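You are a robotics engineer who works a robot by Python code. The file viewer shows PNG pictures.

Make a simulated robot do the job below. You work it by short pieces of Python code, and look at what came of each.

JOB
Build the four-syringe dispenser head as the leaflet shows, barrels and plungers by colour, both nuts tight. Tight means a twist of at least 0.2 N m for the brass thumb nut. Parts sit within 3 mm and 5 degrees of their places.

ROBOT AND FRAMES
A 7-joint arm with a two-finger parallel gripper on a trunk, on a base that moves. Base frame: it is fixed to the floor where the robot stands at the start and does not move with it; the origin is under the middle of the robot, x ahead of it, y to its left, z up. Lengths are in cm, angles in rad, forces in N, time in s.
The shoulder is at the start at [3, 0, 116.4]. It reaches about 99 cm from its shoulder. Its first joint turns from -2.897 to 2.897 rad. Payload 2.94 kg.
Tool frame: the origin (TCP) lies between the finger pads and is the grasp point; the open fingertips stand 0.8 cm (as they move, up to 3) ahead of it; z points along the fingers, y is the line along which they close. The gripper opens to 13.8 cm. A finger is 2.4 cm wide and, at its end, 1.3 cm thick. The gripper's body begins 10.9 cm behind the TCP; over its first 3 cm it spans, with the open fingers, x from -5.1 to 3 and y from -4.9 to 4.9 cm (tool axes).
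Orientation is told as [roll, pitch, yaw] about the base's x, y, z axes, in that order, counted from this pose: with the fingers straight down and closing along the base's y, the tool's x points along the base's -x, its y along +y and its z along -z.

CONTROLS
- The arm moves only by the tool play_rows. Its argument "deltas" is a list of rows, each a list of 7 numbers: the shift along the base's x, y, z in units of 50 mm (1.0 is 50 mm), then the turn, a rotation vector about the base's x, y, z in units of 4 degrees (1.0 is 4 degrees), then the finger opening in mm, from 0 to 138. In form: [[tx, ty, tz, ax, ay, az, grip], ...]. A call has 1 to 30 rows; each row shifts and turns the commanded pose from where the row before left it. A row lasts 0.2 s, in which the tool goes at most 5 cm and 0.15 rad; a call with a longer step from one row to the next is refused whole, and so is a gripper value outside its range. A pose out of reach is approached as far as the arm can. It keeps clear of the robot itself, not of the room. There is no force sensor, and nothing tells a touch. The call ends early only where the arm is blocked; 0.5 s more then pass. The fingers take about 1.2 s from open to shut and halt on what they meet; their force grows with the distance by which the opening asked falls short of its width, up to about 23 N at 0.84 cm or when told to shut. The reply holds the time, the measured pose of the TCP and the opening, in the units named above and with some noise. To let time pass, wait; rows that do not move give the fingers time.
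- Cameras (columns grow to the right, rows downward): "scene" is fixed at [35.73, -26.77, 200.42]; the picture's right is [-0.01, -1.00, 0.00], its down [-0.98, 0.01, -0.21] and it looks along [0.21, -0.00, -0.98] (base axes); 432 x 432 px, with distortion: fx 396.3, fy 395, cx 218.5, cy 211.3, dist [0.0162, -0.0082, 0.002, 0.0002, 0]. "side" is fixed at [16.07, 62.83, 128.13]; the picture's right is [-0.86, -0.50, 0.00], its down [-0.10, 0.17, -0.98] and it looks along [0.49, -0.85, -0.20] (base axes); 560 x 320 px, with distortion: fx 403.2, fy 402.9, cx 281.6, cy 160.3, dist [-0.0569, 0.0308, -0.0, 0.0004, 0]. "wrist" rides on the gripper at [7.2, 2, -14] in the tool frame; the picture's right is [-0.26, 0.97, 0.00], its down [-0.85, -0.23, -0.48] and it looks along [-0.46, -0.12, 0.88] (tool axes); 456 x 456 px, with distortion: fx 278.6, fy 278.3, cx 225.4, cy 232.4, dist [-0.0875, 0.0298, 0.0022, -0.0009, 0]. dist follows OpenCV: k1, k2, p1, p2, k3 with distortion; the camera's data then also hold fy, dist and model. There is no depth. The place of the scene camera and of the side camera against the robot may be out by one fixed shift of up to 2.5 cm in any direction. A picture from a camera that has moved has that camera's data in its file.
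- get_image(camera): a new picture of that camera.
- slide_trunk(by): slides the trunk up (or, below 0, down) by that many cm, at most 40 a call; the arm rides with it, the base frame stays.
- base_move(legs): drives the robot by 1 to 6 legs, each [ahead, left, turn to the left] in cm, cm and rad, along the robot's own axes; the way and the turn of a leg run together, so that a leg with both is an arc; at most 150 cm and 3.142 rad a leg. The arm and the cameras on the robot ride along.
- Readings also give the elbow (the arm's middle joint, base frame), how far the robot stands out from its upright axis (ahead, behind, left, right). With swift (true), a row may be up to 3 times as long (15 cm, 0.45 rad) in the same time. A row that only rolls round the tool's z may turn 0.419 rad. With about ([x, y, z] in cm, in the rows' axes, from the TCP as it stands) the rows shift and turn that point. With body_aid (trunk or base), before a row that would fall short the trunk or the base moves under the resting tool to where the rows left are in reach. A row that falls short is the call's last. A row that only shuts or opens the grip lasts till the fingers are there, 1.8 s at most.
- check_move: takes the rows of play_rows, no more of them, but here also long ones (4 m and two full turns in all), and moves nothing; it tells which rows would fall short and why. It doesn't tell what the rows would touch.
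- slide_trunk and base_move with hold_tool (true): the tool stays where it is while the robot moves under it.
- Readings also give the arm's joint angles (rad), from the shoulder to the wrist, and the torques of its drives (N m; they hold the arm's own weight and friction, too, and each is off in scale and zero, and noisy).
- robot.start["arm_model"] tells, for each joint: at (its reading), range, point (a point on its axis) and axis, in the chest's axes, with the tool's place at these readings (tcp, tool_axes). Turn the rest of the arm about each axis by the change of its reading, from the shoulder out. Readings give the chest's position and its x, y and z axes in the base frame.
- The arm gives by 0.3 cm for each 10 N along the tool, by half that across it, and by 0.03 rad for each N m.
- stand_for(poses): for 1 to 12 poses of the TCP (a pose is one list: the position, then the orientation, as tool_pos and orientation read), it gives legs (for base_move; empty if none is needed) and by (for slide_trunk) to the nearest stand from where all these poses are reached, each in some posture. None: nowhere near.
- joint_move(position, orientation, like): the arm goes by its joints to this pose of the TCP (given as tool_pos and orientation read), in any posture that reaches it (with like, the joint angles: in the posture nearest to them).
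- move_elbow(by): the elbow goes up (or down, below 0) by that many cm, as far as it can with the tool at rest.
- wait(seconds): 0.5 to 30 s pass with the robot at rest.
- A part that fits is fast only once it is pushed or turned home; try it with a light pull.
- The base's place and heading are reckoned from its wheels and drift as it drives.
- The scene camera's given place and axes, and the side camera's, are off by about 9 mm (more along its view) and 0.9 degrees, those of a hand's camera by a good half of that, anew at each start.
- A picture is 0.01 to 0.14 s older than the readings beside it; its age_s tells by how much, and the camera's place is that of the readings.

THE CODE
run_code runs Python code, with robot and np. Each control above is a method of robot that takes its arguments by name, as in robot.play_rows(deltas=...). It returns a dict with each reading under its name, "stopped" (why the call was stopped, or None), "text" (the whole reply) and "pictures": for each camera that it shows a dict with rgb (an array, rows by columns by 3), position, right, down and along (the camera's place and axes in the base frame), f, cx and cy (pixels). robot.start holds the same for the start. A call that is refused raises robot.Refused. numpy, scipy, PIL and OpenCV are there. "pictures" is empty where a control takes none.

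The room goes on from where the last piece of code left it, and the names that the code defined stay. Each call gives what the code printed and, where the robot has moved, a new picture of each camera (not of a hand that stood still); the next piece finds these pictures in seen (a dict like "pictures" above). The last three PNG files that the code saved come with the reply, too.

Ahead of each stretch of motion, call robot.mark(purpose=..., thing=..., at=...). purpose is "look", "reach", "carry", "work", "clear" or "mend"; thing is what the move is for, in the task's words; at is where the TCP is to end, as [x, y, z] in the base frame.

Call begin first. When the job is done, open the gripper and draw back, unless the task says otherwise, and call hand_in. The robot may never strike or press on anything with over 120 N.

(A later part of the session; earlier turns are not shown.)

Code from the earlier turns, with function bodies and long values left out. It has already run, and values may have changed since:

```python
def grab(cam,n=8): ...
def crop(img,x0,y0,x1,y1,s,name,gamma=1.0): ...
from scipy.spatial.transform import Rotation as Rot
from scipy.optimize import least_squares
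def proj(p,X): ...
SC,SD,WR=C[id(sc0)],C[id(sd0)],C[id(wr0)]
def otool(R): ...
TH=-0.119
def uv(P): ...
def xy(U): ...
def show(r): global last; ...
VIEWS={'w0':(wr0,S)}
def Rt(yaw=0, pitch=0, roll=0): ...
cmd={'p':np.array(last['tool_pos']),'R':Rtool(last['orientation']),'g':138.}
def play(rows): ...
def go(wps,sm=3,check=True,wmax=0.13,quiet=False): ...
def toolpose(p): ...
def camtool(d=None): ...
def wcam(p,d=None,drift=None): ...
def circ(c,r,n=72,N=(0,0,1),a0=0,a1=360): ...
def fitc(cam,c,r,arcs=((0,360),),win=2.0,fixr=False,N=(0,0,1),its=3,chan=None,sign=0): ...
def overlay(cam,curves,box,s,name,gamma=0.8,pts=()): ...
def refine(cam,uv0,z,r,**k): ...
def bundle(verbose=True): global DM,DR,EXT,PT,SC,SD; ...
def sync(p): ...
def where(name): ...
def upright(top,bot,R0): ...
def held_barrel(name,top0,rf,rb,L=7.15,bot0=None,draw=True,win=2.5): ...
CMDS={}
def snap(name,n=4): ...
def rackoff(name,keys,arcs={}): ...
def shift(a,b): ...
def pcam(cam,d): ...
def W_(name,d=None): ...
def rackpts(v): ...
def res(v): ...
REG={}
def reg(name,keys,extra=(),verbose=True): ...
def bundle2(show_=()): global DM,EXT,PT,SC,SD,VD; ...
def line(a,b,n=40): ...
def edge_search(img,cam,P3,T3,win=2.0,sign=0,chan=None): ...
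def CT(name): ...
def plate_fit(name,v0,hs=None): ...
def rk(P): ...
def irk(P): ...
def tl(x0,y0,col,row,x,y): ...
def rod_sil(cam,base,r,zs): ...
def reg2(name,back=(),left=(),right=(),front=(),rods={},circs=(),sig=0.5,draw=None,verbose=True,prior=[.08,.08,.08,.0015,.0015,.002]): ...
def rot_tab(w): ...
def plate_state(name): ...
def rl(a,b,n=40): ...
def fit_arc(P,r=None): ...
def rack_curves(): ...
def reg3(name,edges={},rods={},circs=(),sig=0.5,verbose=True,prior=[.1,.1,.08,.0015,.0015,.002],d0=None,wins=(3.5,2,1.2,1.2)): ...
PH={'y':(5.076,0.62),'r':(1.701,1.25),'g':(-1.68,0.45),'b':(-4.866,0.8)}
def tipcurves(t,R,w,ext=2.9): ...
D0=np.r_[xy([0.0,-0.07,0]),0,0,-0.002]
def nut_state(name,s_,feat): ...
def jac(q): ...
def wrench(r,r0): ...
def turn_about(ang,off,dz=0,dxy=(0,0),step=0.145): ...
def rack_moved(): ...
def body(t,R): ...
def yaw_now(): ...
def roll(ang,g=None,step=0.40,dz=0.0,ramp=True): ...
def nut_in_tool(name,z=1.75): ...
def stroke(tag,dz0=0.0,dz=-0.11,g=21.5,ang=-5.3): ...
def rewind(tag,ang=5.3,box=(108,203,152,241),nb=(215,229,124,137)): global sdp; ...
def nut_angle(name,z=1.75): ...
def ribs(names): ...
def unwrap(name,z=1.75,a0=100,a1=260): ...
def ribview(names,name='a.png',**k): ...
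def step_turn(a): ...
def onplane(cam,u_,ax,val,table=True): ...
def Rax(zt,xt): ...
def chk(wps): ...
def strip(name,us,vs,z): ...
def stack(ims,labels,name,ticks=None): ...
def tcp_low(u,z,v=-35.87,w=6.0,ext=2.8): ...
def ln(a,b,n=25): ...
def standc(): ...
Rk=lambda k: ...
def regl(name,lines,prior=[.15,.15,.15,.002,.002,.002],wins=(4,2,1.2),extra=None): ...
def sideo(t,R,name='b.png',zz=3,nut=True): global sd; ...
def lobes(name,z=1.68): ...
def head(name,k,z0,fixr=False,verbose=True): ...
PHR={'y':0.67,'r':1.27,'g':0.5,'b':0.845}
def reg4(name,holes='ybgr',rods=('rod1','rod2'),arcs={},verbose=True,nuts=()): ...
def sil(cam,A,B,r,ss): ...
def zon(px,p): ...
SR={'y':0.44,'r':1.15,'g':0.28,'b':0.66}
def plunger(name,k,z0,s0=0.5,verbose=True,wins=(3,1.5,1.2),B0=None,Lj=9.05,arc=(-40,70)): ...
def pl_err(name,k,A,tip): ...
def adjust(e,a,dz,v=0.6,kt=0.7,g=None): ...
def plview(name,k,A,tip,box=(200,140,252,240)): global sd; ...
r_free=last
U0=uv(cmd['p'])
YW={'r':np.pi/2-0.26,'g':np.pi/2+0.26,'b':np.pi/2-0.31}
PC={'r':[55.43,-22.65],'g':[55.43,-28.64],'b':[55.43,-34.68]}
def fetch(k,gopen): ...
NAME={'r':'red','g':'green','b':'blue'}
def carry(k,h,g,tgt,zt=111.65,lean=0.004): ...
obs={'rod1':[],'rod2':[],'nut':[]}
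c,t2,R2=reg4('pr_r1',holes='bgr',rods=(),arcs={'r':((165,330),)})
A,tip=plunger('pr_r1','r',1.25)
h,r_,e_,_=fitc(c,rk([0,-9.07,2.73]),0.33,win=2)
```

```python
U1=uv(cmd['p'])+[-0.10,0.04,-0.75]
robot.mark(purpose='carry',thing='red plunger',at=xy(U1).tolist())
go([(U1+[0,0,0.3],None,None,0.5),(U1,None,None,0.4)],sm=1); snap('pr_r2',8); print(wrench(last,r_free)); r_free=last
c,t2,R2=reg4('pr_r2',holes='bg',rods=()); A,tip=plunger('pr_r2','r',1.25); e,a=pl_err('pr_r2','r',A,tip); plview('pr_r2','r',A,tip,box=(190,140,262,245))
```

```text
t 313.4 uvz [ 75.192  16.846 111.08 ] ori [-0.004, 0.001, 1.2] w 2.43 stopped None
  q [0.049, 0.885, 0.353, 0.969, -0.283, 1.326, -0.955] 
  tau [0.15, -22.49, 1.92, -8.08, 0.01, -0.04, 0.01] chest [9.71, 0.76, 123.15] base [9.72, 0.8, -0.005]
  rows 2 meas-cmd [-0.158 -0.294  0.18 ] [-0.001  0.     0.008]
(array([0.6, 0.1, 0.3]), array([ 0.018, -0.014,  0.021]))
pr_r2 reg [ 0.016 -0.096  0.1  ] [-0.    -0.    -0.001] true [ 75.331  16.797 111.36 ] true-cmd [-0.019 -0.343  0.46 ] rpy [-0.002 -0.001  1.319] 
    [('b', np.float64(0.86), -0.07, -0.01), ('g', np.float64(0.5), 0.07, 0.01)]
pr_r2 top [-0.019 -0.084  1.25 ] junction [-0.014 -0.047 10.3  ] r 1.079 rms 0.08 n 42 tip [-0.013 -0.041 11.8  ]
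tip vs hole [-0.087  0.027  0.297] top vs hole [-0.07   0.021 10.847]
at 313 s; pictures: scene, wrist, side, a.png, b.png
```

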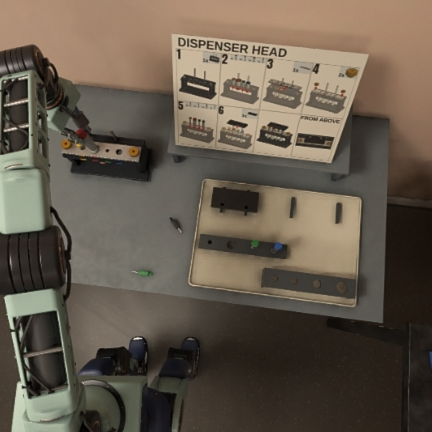

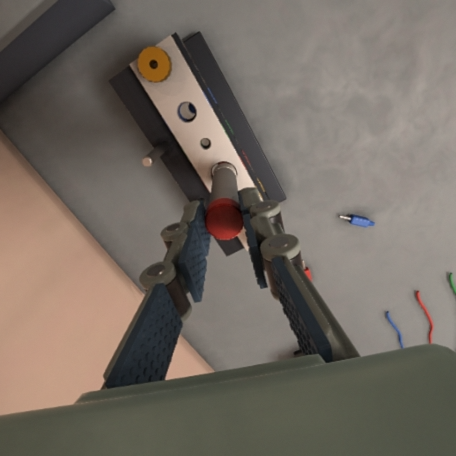

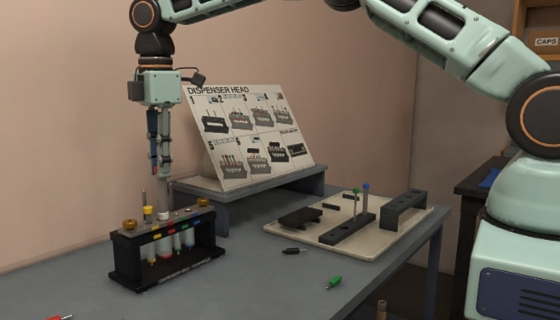

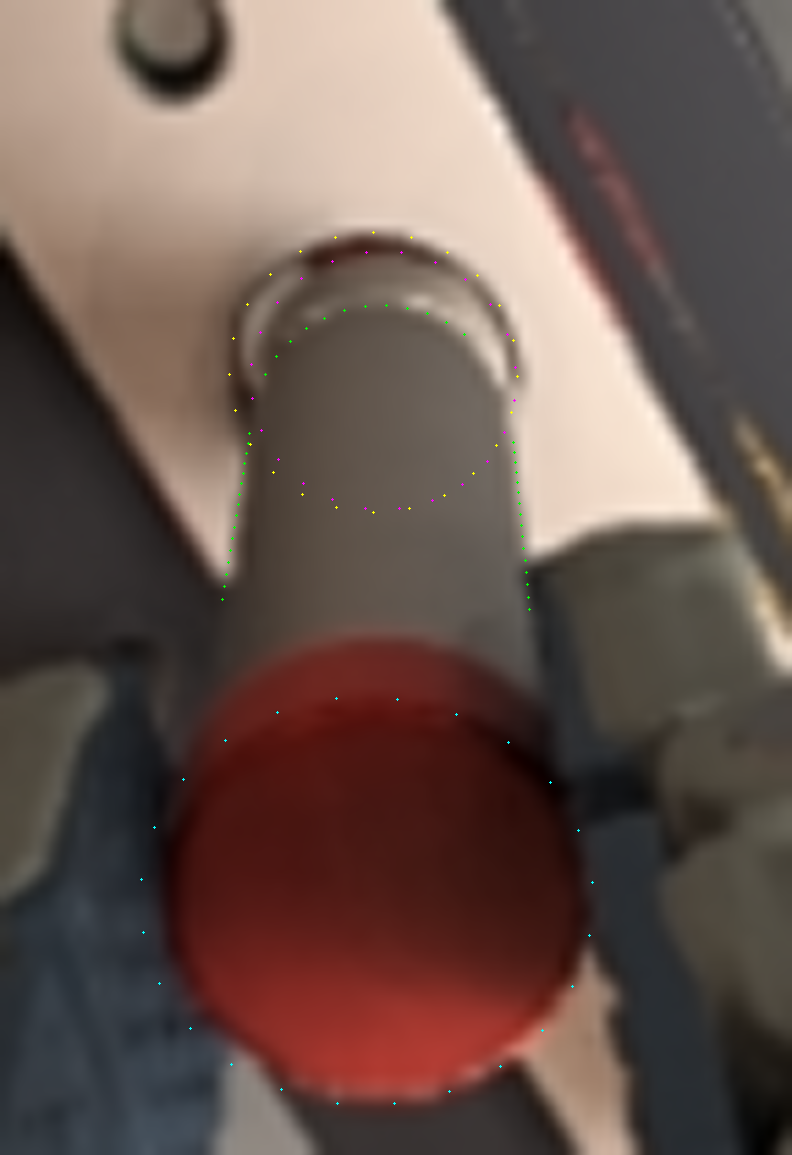

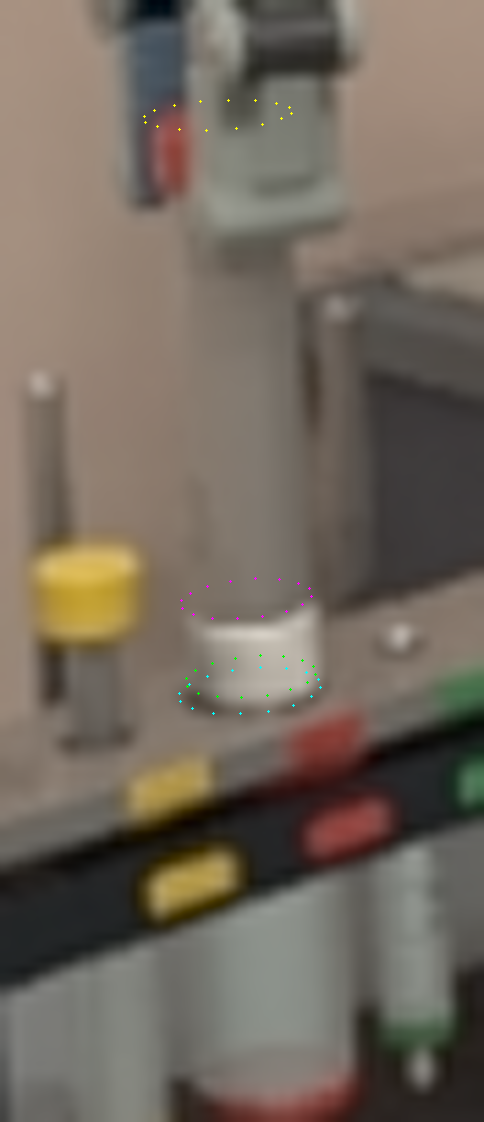

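```python
U1=uv(cmd['p'])+[0.055,0.0,0]
robot.mark(purpose='work',thing='red plunger: push it into its barrel',at=xy(U1+[0,0,-0.6]).tolist())
go([(U1+[0,0,-0.1],None,None,0.3),(U1+[0,0,-0.6],None,None,0.25)],sm=1,quiet=True); F=wrench(last,r_free)[0]; print(last['tool_pos'],F)
if F[2]>-3:
    go([(U1+[0,0,-1.6],None,None,0.25)],sm=1,quiet=True); F=wrench(last,r_free)[0]; print(last['tool_pos'],F)
snap('pr_r3',6); c,t2,R2=reg4('pr_r3',holes='bg',rods=()); head('pr_r3','r',1.25); e,a=pl_err('pr_r3','r',A,tip); plview('pr_r3','r',A,tip,box=(190,140,262,245))
```

```text
[76.72, 7.75, 110.49] [-0.5 -0.3 -0.6]
[76.7, 7.79, 109.51] [-0.4  0.1 -0.4]
pr_r3 reg [ 0.06  -0.044  0.204] [-0.    -0.    -0.002] true [ 75.406  16.749 109.74 ] true-cmd [ 0.001 -0.391  0.44 ] rpy [-0.005  0.001  1.319] 
    [('b', np.float64(0.86), -0.05, -0.02), ('g', np.float64(0.5), 0.05, 0.03)]
pr_r3 head in tool [ 0.058 -0.116  1.25 ] r 1.32 rms 0.3
tip vs hole [ 0.018 -0.046 -1.323] top vs hole [ 0.008 -0.03   9.227]
at 315 s; pictures: scene, wrist, side, a.png, b.png
```

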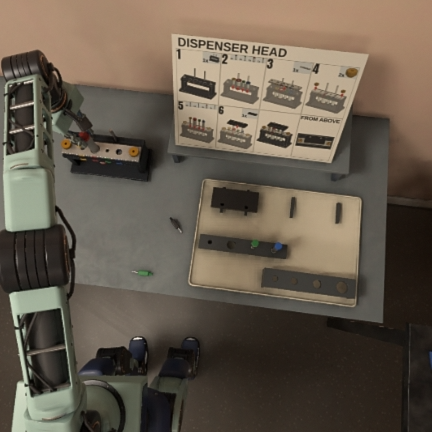

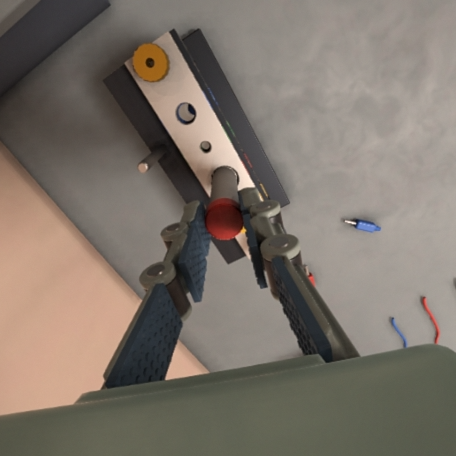

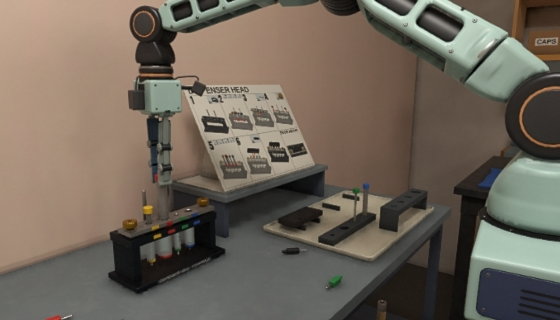

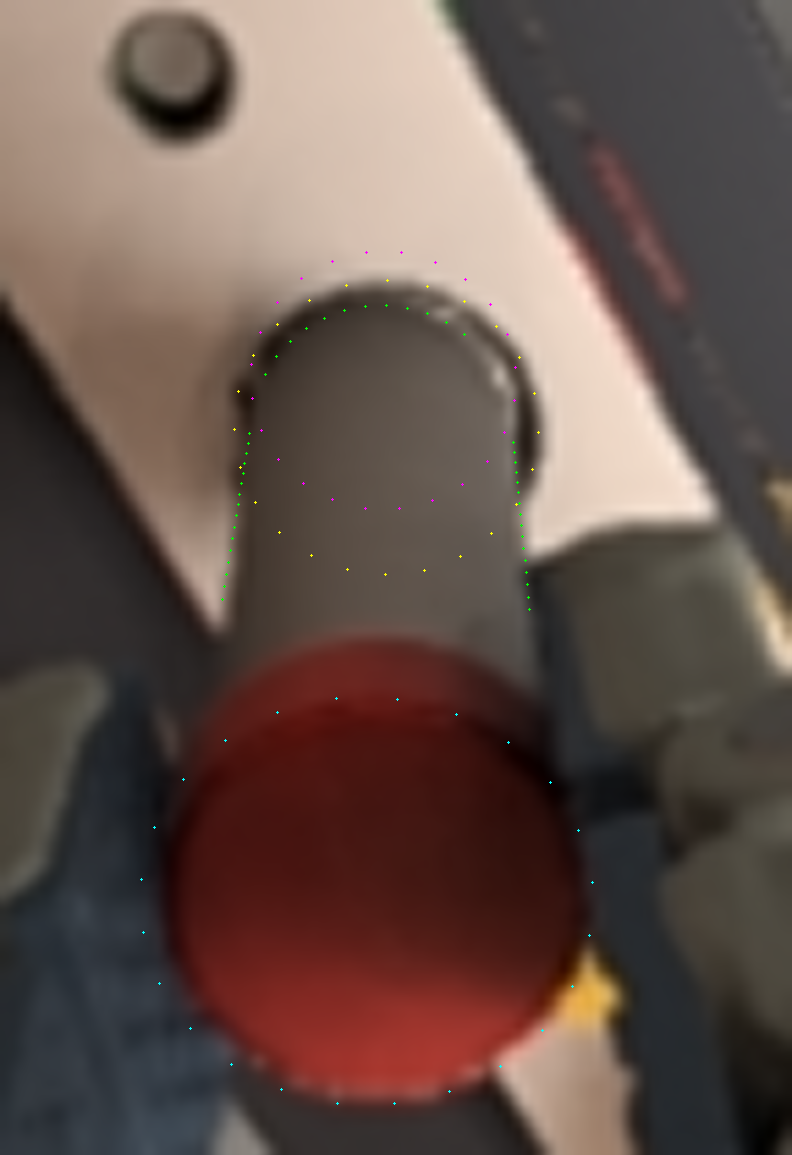

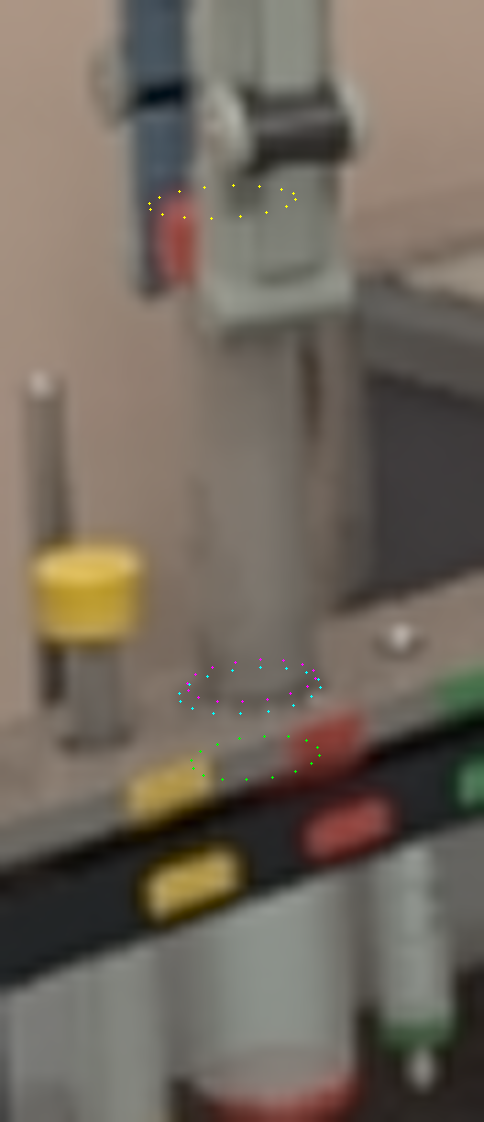

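```python
def home(k):
    U1=uv(cmd['p']); robot.mark(purpose='work',thing=NAME[k]+' plunger: push it home',at=xy([*U1[:2],103.4]).tolist())
    go([([U1[0],U1[1]+0.03,104.8],None,None,1.0),([U1[0],U1[1]+0.03,103.7],None,None,0.55)],sm=2,quiet=True); F=wrench(last,r_free)[0]; print(round(cmd['p'][2],2),last['tool_pos'][2],F); rf=last
    if F[2]>-4:
        go([([U1[0],U1[1]+0.03,102.8],None,None,0.3)],sm=1,quiet=True); print(round(cmd['p'][2],2),last['tool_pos'][2],wrench(last,rf)[0])
    snap('p%s_r6'%k,5); head('p%s_r6'%k,k,1.25); where('p%s_r6'%k)
    sd=grab('side',10); crop(sd,120,170,220,275,10,'b.png',0.6); crop(W_('p%s_r6'%k),100,60,340,300,4.5,'a.png',0.9)
home('r')
```

```text
103.7 103.91 [-0.4  0.5 -1.1]
102.8 103.65 [ 0.8  0.1 -9.5]
pr_r6 head in tool [-0.071 -0.013  1.25 ] r 1.176 rms 0.28
pr_r6 tool [ 75.261  16.879 103.759] rpy(table) [-0.004 -0.001  1.32 ] cmd [ 75.405  17.17  102.8  ]
at 318 s; pictures: scene, wrist, side, b.png, a.png
```

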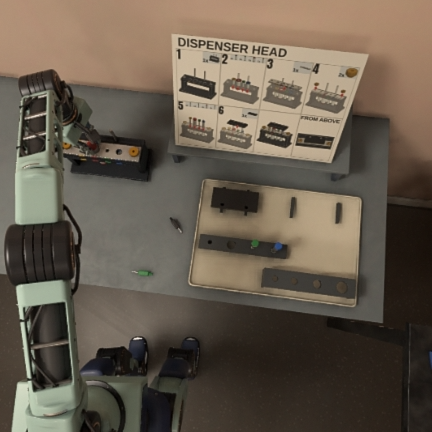

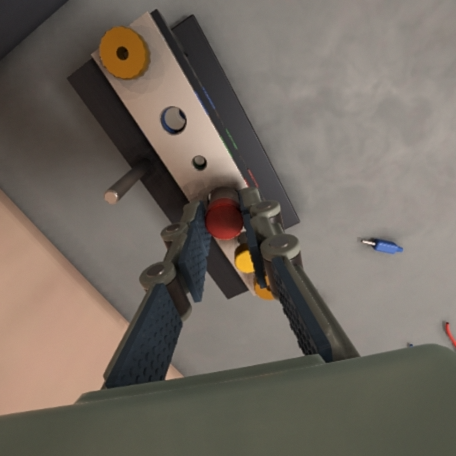

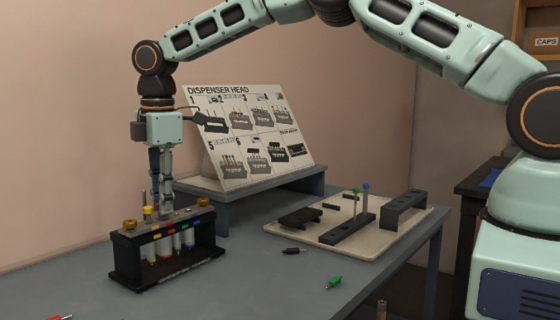

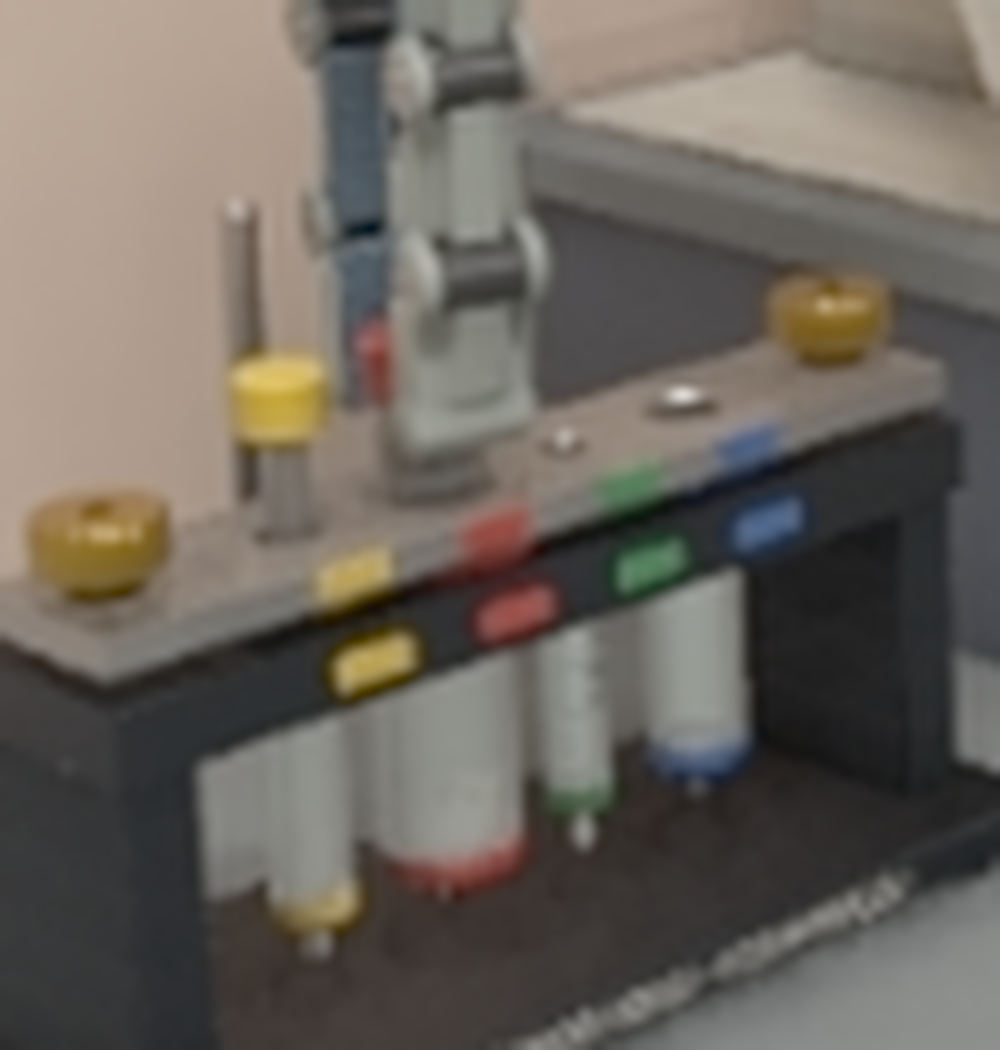

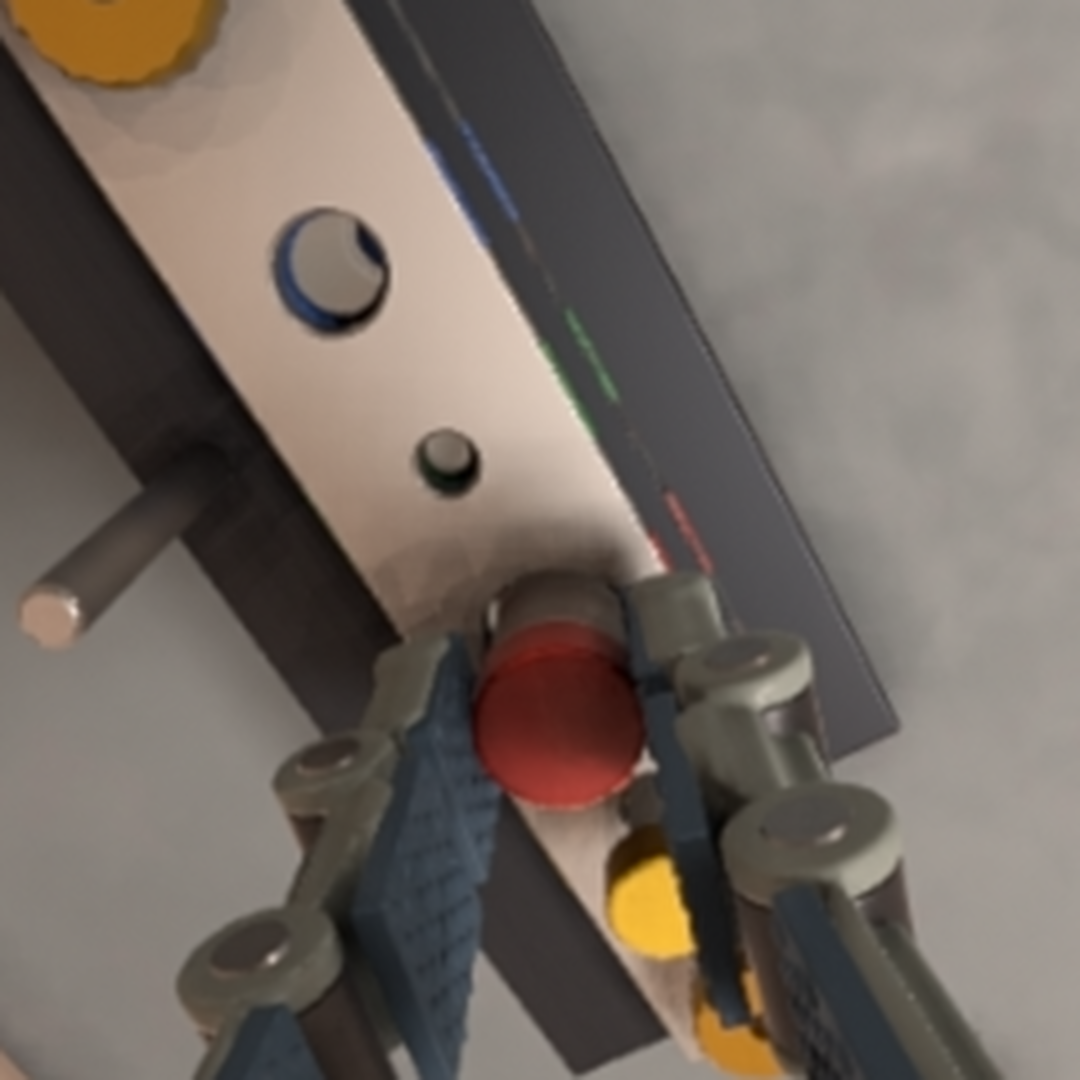

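```python
U0=uv(cmd['p']); U0[2]=103.4
robot.mark(purpose='clear',thing='red plunger',at=xy(U0+[0,0,5]).tolist())
go([(U0,None,32,1)],sm=1,quiet=True)
PC['g']=[55.40,-28.66]
h=fetch('g',29)
sd=grab('side',10); crop(sd,120,170,220,275,10,'b.png',0.6)
```

```text
t 324.0 uvz [ 55.11  -28.892 100.45 ] ori [-0.004, 0.003, 1.719] w 2.89 stopped None
  q [1.038, 0.703, 0.403, 1.665, -0.347, 0.838, -2.21] 
  tau [0.01, -16.86, 1.59, -6.79, -0.04, -0.01, -0.01] chest [9.71, 0.66, 123.09] base [9.72, 0.8, -0.005]
  rows 24 meas-cmd [-0.29  -0.232  0.25 ] [-0.005 -0.004  0.007]
pg_at tool [ 55.242 -28.895 100.461] rpy(table) [-0.004  0.001  1.839] cmd [ 55.4  -28.66 100.2 ]
pg_at head in tool [ 0.085 -0.092  1.25 ] r 0.822 rms 0.12
at 324 s; pictures: scene, wrist, side, a.png, b.png
```

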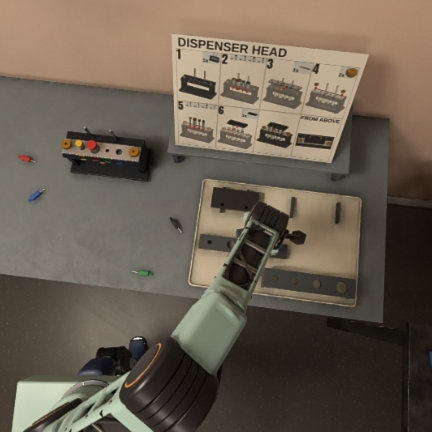

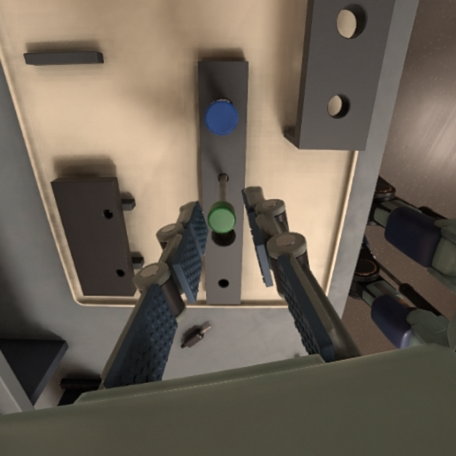

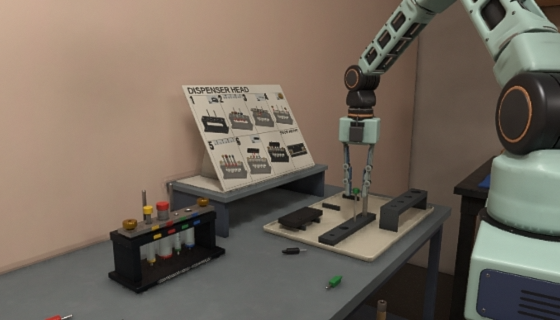

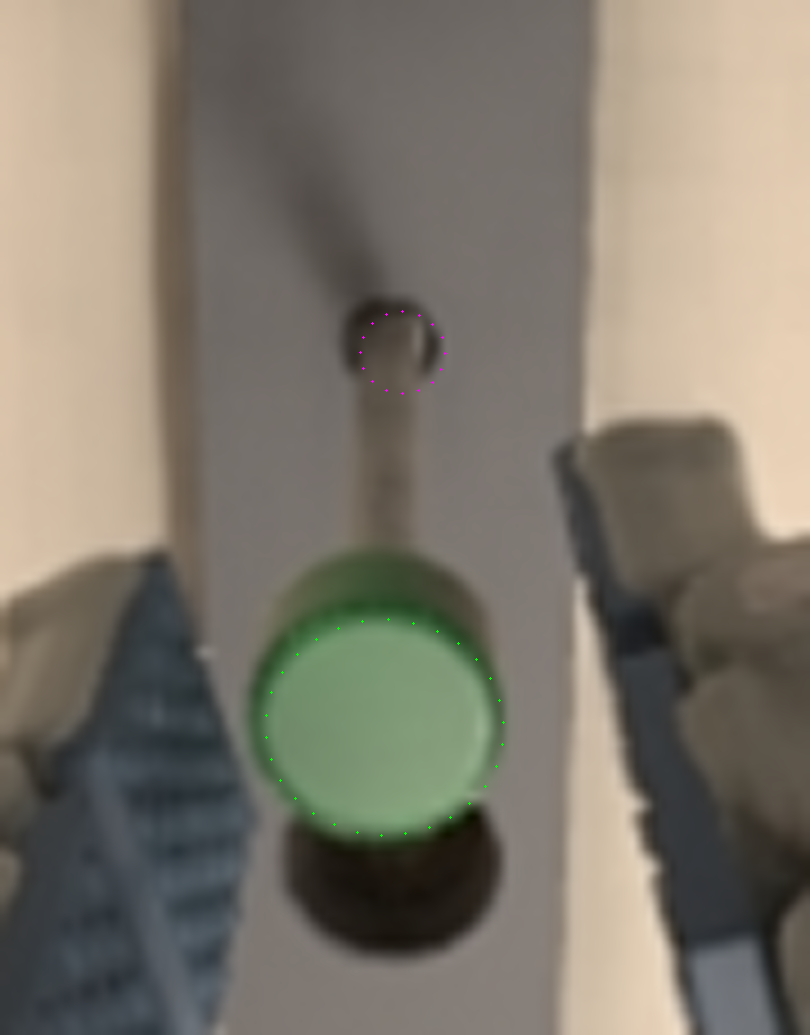

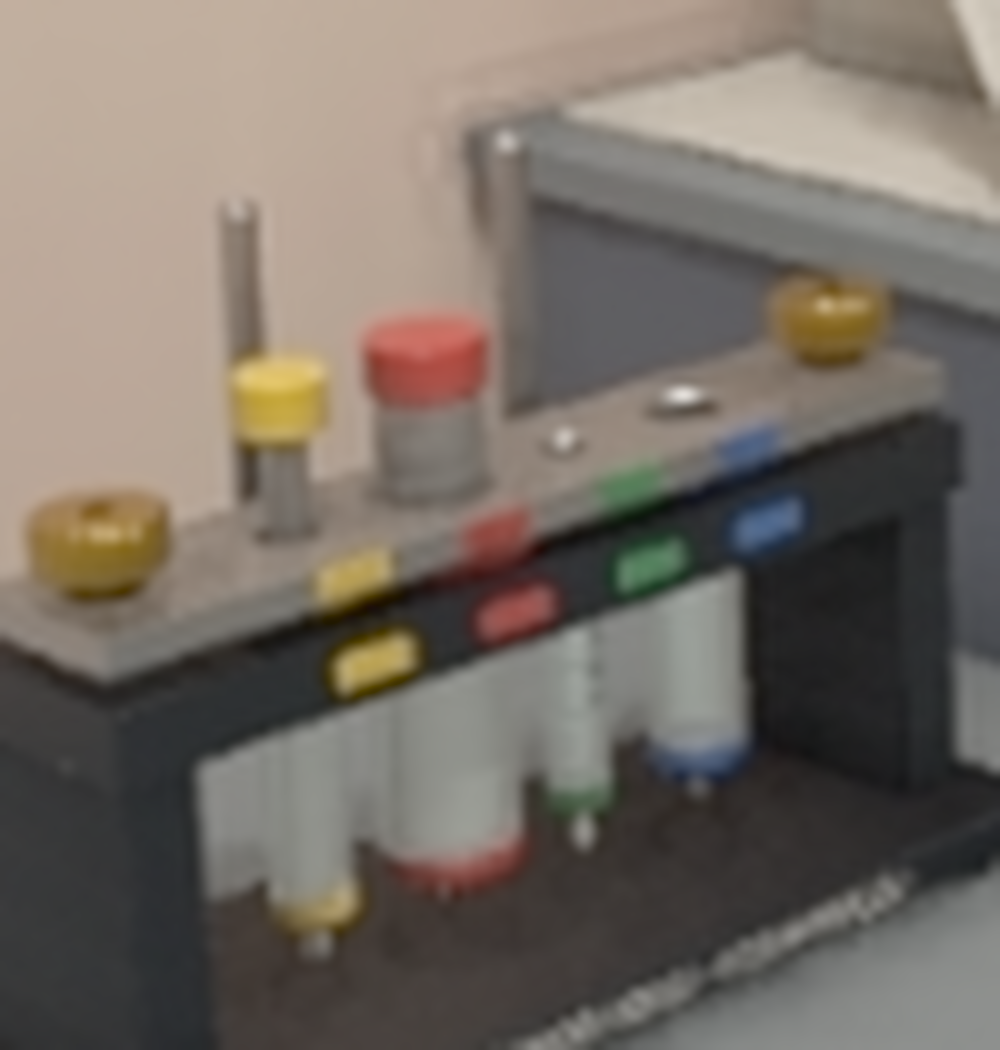

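```python
carry('g',np.array([0.1,-0.13,1.25]),10,[75.47,13.78],lean=0.002)
c,t2,R2=reg4('pg_r1',holes='bg',rods=(),arcs={'g':((175,385),)}); A,tip=plunger('pg_r1','g',1.25); e,a=pl_err('pg_r1','g',A,tip); plview('pg_r1','g',A,tip)
```

```text
width 1.76
pg_grip head in tool [-0.112 -0.039  1.25 ] r 0.807 rms 0.21
t 330.1 uvz [ 75.236  13.447 111.94 ] ori [-0.008, 0.005, 1.718] w 1.76 stopped None
  q [0.162, 0.871, 0.475, 1.005, -0.374, 1.333, -1.473] 
  tau [-0.06, -20.28, 2.37, -7.36, 0.02, -0.07, 0.05] chest [9.71, 0.65, 123.09] base [9.72, 0.8, -0.005]
  rows 23 meas-cmd [-0.234 -0.333  0.29 ] [-0.004 -0.007  0.006]
pg_r1 reg [ 0.112 -0.069  0.158] [ 0. -0. -0.] true [ 75.327  13.452 112.229] true-cmd [-0.143 -0.328  0.579] rpy [-0.007  0.006  1.836] 
    [('b', np.float64(0.87), -0.14, -0.06), ('g', 0.5, 0.13, 0.06)]
pg_r1 top [-0.116 -0.067  1.25 ] junction [-0.013 -0.059 10.3  ] r 0.293 rms 0.15 n 40 tip [ 0.004 -0.057 11.8  ]
tip vs hole [-0.016  0.026  1.167] top vs hole [-0.128  0.184 11.716]
at 330 s; pictures: scene, wrist, side, a.png, b.png
```

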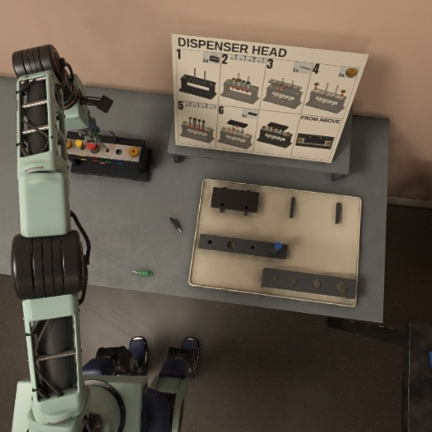

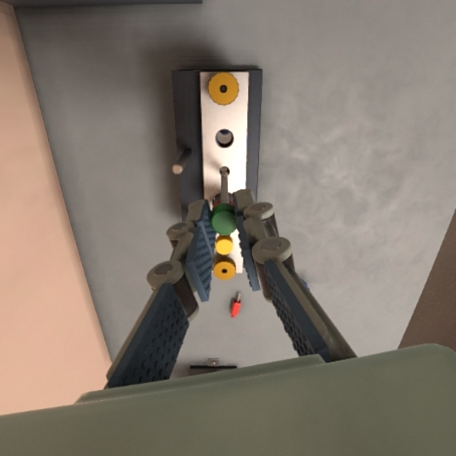

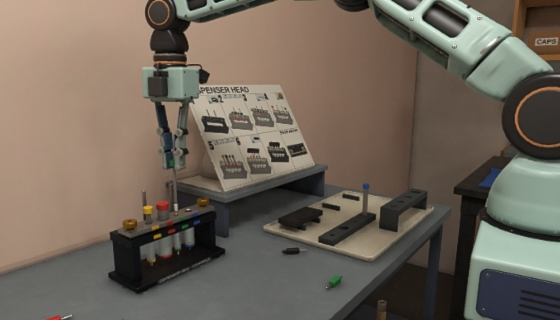

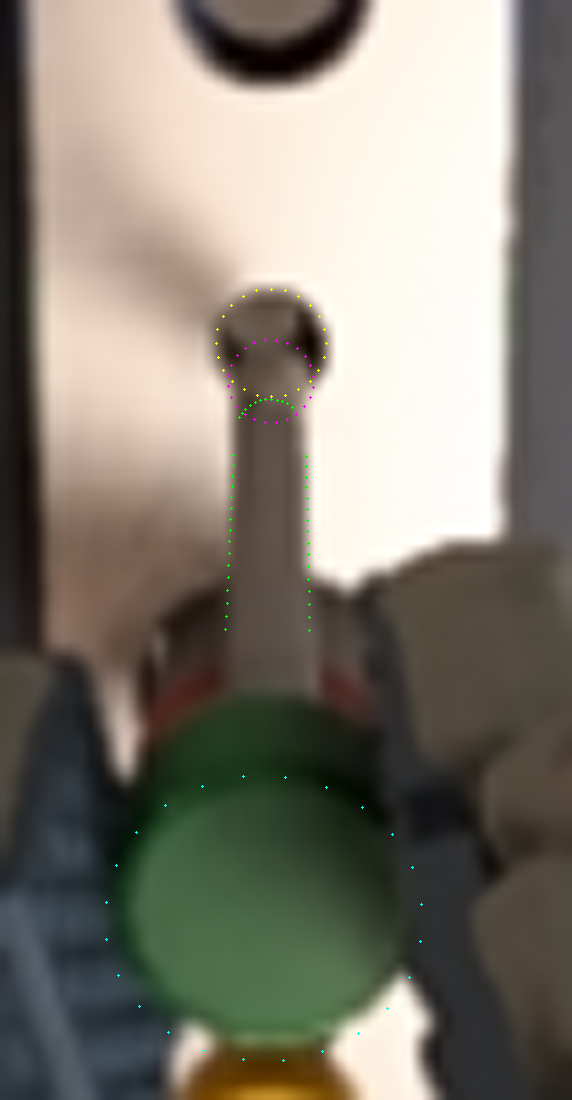

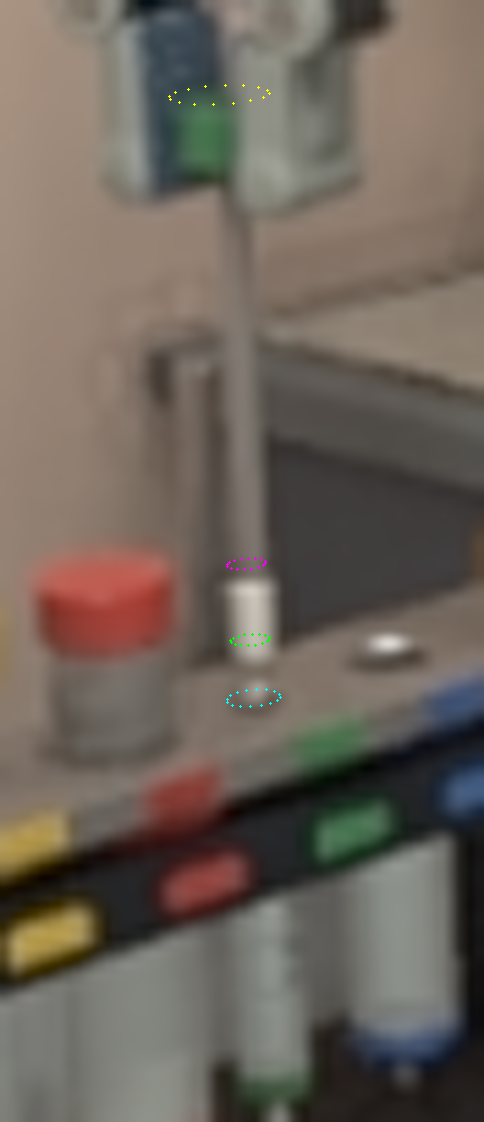

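```python
SR['g']=0.29
def pix(name,p,r_,arcs=((0,360),),fixr=False,win=3):
    c=REG[name][0]; h,rr,e,_=fitc(c,rk(p),r_,win=win,arcs=arcs,fixr=fixr); return proj(c,h)[0]
LM={'y':[0,5.076,1.33],'r':[0,1.701,1.33],'g':[0,-1.68,1.33],'b':[0,-4.866,1.33],'n1':[0,9.137,2.73],'n2':[0.03,-9.137,2.73],'rod1':[3.65,3.39,7.0],'rod2':[3.65,-3.39,7.0]}; LR=dict(PHR,n1=0.33,n2=0.33,rod1=0.37,rod2=0.37)
reg4('pr_r6',holes='bg',rods=(),verbose=False); reg4('n2_o6',holes='r',rods=(),nuts=(-9.137,9.137),verbose=False); reg4('n2_k3',holes='gry',rods=(),nuts=(-9.137,),verbose=False); reg4('n2_h12',holes='gryb',rods=(),verbose=False); reg4('n2_t1',holes='gryb',rods=(),verbose=False);reg4('n2_s5b',holes='gryb',rods=(),verbose=False)
USE={'py_r1':'b g r n2 rod1 rod2','py_r2':'b g r rod1 rod2','py_r4':'b g r rod1 rod2','py_r5':'b g r n1 rod1 rod2','py_r6':'b g r n1 rod1 rod2','pr_r1':'b g n2 rod2','pr_r3':'b g n2 rod2','pr_r6':'b g n2 rod2','n2_k3':'g r y n2 rod1','n2_h12':'y r g b n2 rod2','n2_t1':'y r g b n2 rod2','n2_s5b':'y r g b n2 rod2','n2_o6':'r y n1 n2 rod2','pg_r1':'b n1 n2 rod2'}
OB={}
for nm,ks in USE.items():
    for k in ks.split():
        try: OB[nm,k]=pix(nm,LM[k],LR[k],win=3.5 if k.startswith('rod') else 2.5)
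        except Exception as ex: print(nm,k,ex)
names=list(USE); free=['n1','n2','rod1','rod2']
def unpack(v):
    L_={k:np.array(p,float) for k,p in LM.items()}
    for i,k in enumerate(free): L_[k]=L_[k]+v[3*i:3*i+3]
    for i,k in enumerate('yrgb'): L_[k]=L_[k]+np.r_[v[12+2*i:14+2*i],0]
    return L_,v[20:].reshape(-1,6)
C0={n:W_(n) for n in names}
def res(v):
    L_,D_=unpack(v); cs={n:pcam(C0[n],D_[i]) for i,n in enumerate(names)}
    r=[(proj(cs[n],rk(L_[k]))[0]-q)/(0.5 if k.startswith('rod') else 0.2) for (n,k),q in OB.items()]
    return np.r_[np.concatenate(r),v[:12]/0.15,v[12:20]/0.03,((D_-D0)/[.15,.15,.12,.0015,.0015,.003]).ravel()]
s=least_squares(res,np.zeros(20+6*len(names)),loss='soft_l1'); L2,D_=unpack(s.x)
for k in L2: print(k,L2[k])
rs=s.fun[:2*len(OB)].reshape(-1,2); print({n+':'+k:r.round(1).tolist() for (n,k),r in zip(OB,rs) if np.abs(r).max()>2})
for n,d in zip(names,D_): print(n,uv(d[:3]),d[3:].round(4))
```

```text
y [0.006 5.068 1.33 ]
r [-0.004  1.692  1.33 ]
g [-0.013 -1.679  1.33 ]
b [-0.029 -4.842  1.33 ]
n1 [0.068 9.135 2.959]
n2 [ 0.021 -9.147  2.99 ]
rod1 [3.613 3.329 7.072]
rod2 [ 3.608 -3.393  7.077]
{'n2_t1:n2': [-0.1, -4.9], 'n2_s5b:rod2': [-2.3, 0.1]}
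py_r1 [ 0.011 -0.086  0.013] [-0.     0.    -0.001]
py_r2 [ 0.121 -0.188 -0.027] [ 0.     0.    -0.002]
py_r4 [ 0.056 -0.159  0.077] [-0.     0.    -0.001]
py_r5 [ 0.141 -0.123  0.045] [-0.    -0.001 -0.003]
py_r6 [ 0.053 -0.129  0.008] [-0.    -0.    -0.004]
pr_r1 [-0.073 -0.049  0.05 ] [ 0.     0.    -0.003]
pr_r3 [ 0.065 -0.032  0.103] [ 0.    -0.    -0.004]
pr_r6 [ 0.174 -0.108  0.011] [ 0.    -0.    -0.003]
n2_k3 [ 0.079  0.027 -0.042] [ 0.     0.    -0.002]
n2_h12 [-0.066 -0.051 -0.033] [-0.001  0.     0.001]
n2_t1 [ 0.112 -0.034 -0.177] [-0.     0.001  0.001]
n2_s5b [ 0.113 -0.105 -0.036] [-0.    -0.     0.004]
n2_o6 [ 0.113  0.091 -0.065] [-0.    -0.    -0.001]
pg_r1 [ 0.128 -0.036  0.234] [ 0.001 -0.    -0.004]
at 330 s; pictures: none, as the robot has not moved
```

```python
LM=L2; PH={k:(LM[k][1],PH[k][1]) for k in 'yrgb'}
def reg5(name,keys,arcs={},verbose=True):
    c0=W_(name); dp=D0+np.r_[xy([0.07,-0.02,0.02]),0,0,0]; d=dp.copy(); pr=[.12,.12,.1,.0015,.0015,.003]
    for w_ in (3,1.5):
        c=pcam(c0,d); P=[];Q=[];N_=[]
        for k in keys.split():
            p=rk(LM[k]); q=proj(c,p)[0]
            if np.any(q<10) or np.any(q>446): continue
            h,rr,e,E_=fitc(c,p,LR[k],win=w_,arcs=arcs.get(k,((0,360),)),fixr=k in arcs); P.append(p); Q.append(proj(c,h)[0]); N_.append((k,round(float(rr),2)))
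        P=np.array(P); Q=np.array(Q); wt=np.array([0.5 if k.startswith('rod') else 0.2 for k,_ in N_])[:,None]
        s=least_squares(lambda d:np.r_[((proj(pcam(c0,d),P)-Q)/wt).ravel(),(d-dp)/pr],d,loss='soft_l1'); d=s.x
    t,R=toolpose(VIEWS[name][0]); t2=t+d[:3]; R2=Rot.from_rotvec(d[3:]).as_matrix()@R; c=pcam(c0,d); REG[name]=(c,t2,R2)
    if verbose: print(name,'reg',uv(d[:3]),d[3:].round(4),'true',uv(t2),'true-cmd',uv(t2-CMDS[name][0]),'rpy',otool(Rot.from_euler('z',-TH).as_matrix()@R2).round(4),'\n   ',[(k,r_,*(proj(c,p)[0]-q).round(2).tolist()) for (k,r_),p,q in zip(N_,P,Q)])
    return REG[name]
def pl_err(name,k,A,tip):
    c,t2,R2=REG[name]; e=irk(t2+R2@tip)-LM[k]; a=irk(t2+R2@A)-LM[k]; print('tip vs hole',e,'top vs hole',a); return e,a
c,t2,R2=reg5('pg_r1','b g n1 n2 rod2',arcs={'g':((175,385),)}); A,tip=plunger('pg_r1','g',1.25); e,a=pl_err('pg_r1','g',A,tip)
sd=dict(SD,f32=grab('side',16)['f32'])
cur=[]
for s_ in (9.137,-9.137): cur+=[circ(rk([0.03,s_,1.33]),0.75,20),circ(rk([0.03,s_,2.73]),1.285,24)]
overlay(sd,cur+[circ(rk(LM['y']),0.67,16),circ(rk(LM['b']),0.845,16),tipcurves(t2,R2,1.76),circ(t2+R2@tip,0.37,12)],(118,160,218,240),12,'b.png',0.6)
```

```text
pg_r1 reg [ 0.111 -0.016 -0.065] [-0.     0.    -0.001] true [ 75.326  13.506 112.007] true-cmd [-0.144 -0.274  0.357] rpy [-0.007  0.006  1.836] 
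    [('b', 0.86, 0.06, 0.03), ('g', 0.5, 0.18, 0.14), ('n1', 0.28, -0.05, -0.21), ('n2', 0.3, -0.13, -0.04), ('rod2', 0.37, -0.17, 0.16)]
pg_r1 top [-0.116 -0.067  1.25 ] junction [-0.001 -0.056 10.3  ] r 0.294 rms 0.12 n 42 tip [ 0.018 -0.055 11.8  ]
tip vs hole [-0.006  0.058  0.945] top vs hole [-0.117  0.236 11.493]
at 330 s; pictures: b.png
```

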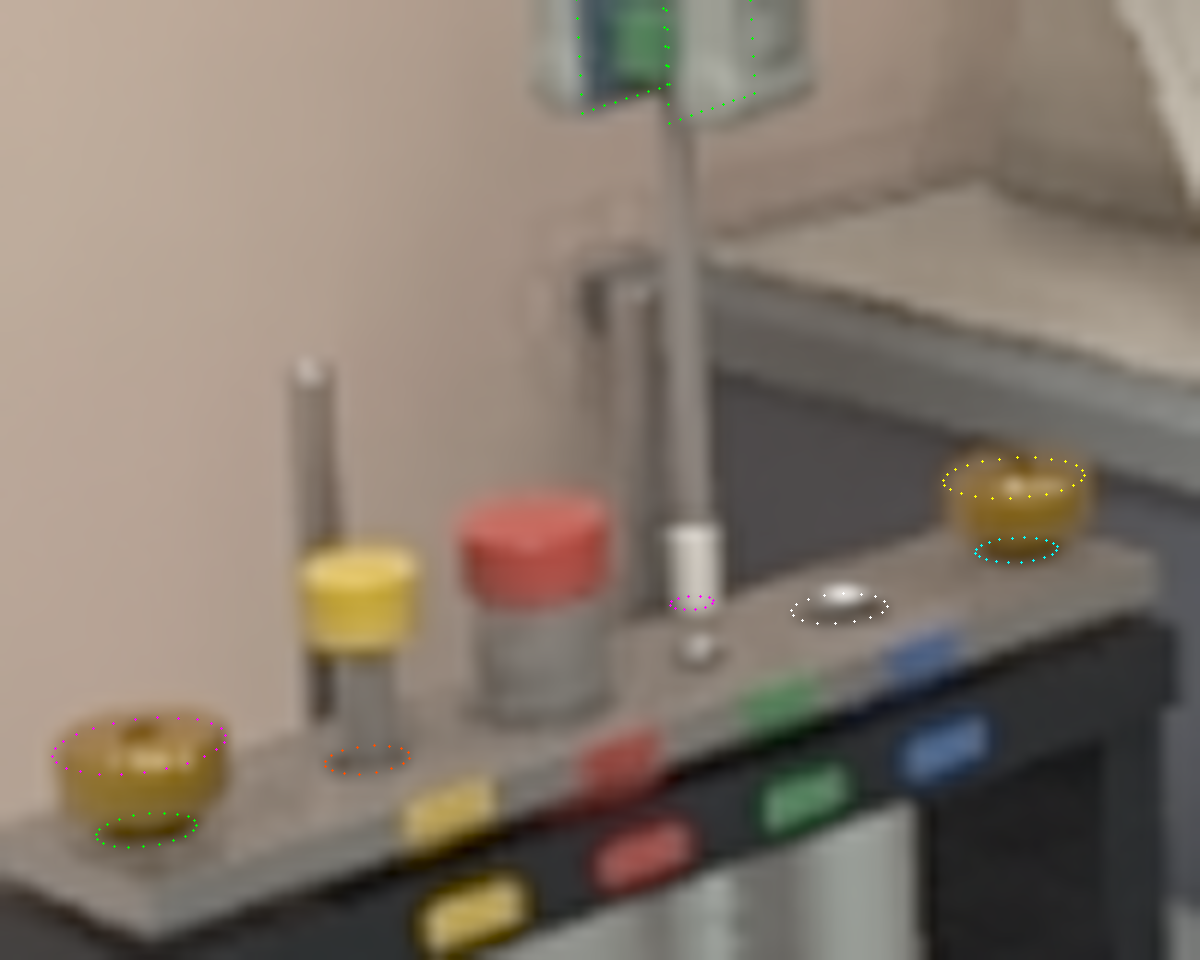

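```python
robot.mark(purpose='carry',thing='green plunger',at=xy(uv(cmd['p'])+[0.1,-0.15,-0.6]).tolist())
adjust(e-[0.03,0,0],a-[0.03,0,0],-0.6,v=0.3,kt=0.55); snap('pg_r2',8); r_free=last
c,t2,R2=reg5('pg_r2','b n1 n2 rod2'); A,tip=plunger('pg_r2','g',1.25); e,a=pl_err('pg_r2','g',A,tip); plview('pg_r2','g',A,tip)
```

```text
to [ 75.574  13.612 111.05 ] turn [0.009 0.006 0.   ]
t 331.3 uvz [ 75.46   13.343 111.21 ] ori [-0.001, -0.004, 1.718] w 1.76 stopped None
  q [0.168, 0.887, 0.476, 0.991, -0.37, 1.337, -1.484] 
  tau [0.0, -20.74, 2.27, -7.87, 0.0, 0.15, -0.05] chest [9.72, 0.65, 123.09] base [9.72, 0.8, -0.005]
  rows 4 meas-cmd [-0.115 -0.27   0.16 ] [-0.006 -0.003  0.006]
pg_r2 reg [-0.074 -0.091 -0.03 ] [-0.     0.    -0.002] true [ 75.488  13.298 111.389] true-cmd [-0.086 -0.315  0.339] rpy [ 0.001 -0.006  1.836] 
    [('b', 0.86, 0.07, 0.02), ('n1', 0.3, 0.0, -0.04), ('n2', 0.31, -0.03, 0.01), ('rod2', 0.36, -0.1, -0.04)]
pg_r2 top [-0.116 -0.073  1.25 ] junction [ 0.107 -0.024 10.3  ] r 0.288 rms 0.11 n 38 tip [ 0.143 -0.015 11.8  ]
tip vs hole [ 0.027 -0.17   0.325] top vs hole [ 0.038  0.041 10.877]
at 331 s; pictures: scene, wrist, side, a.png, b.png
```

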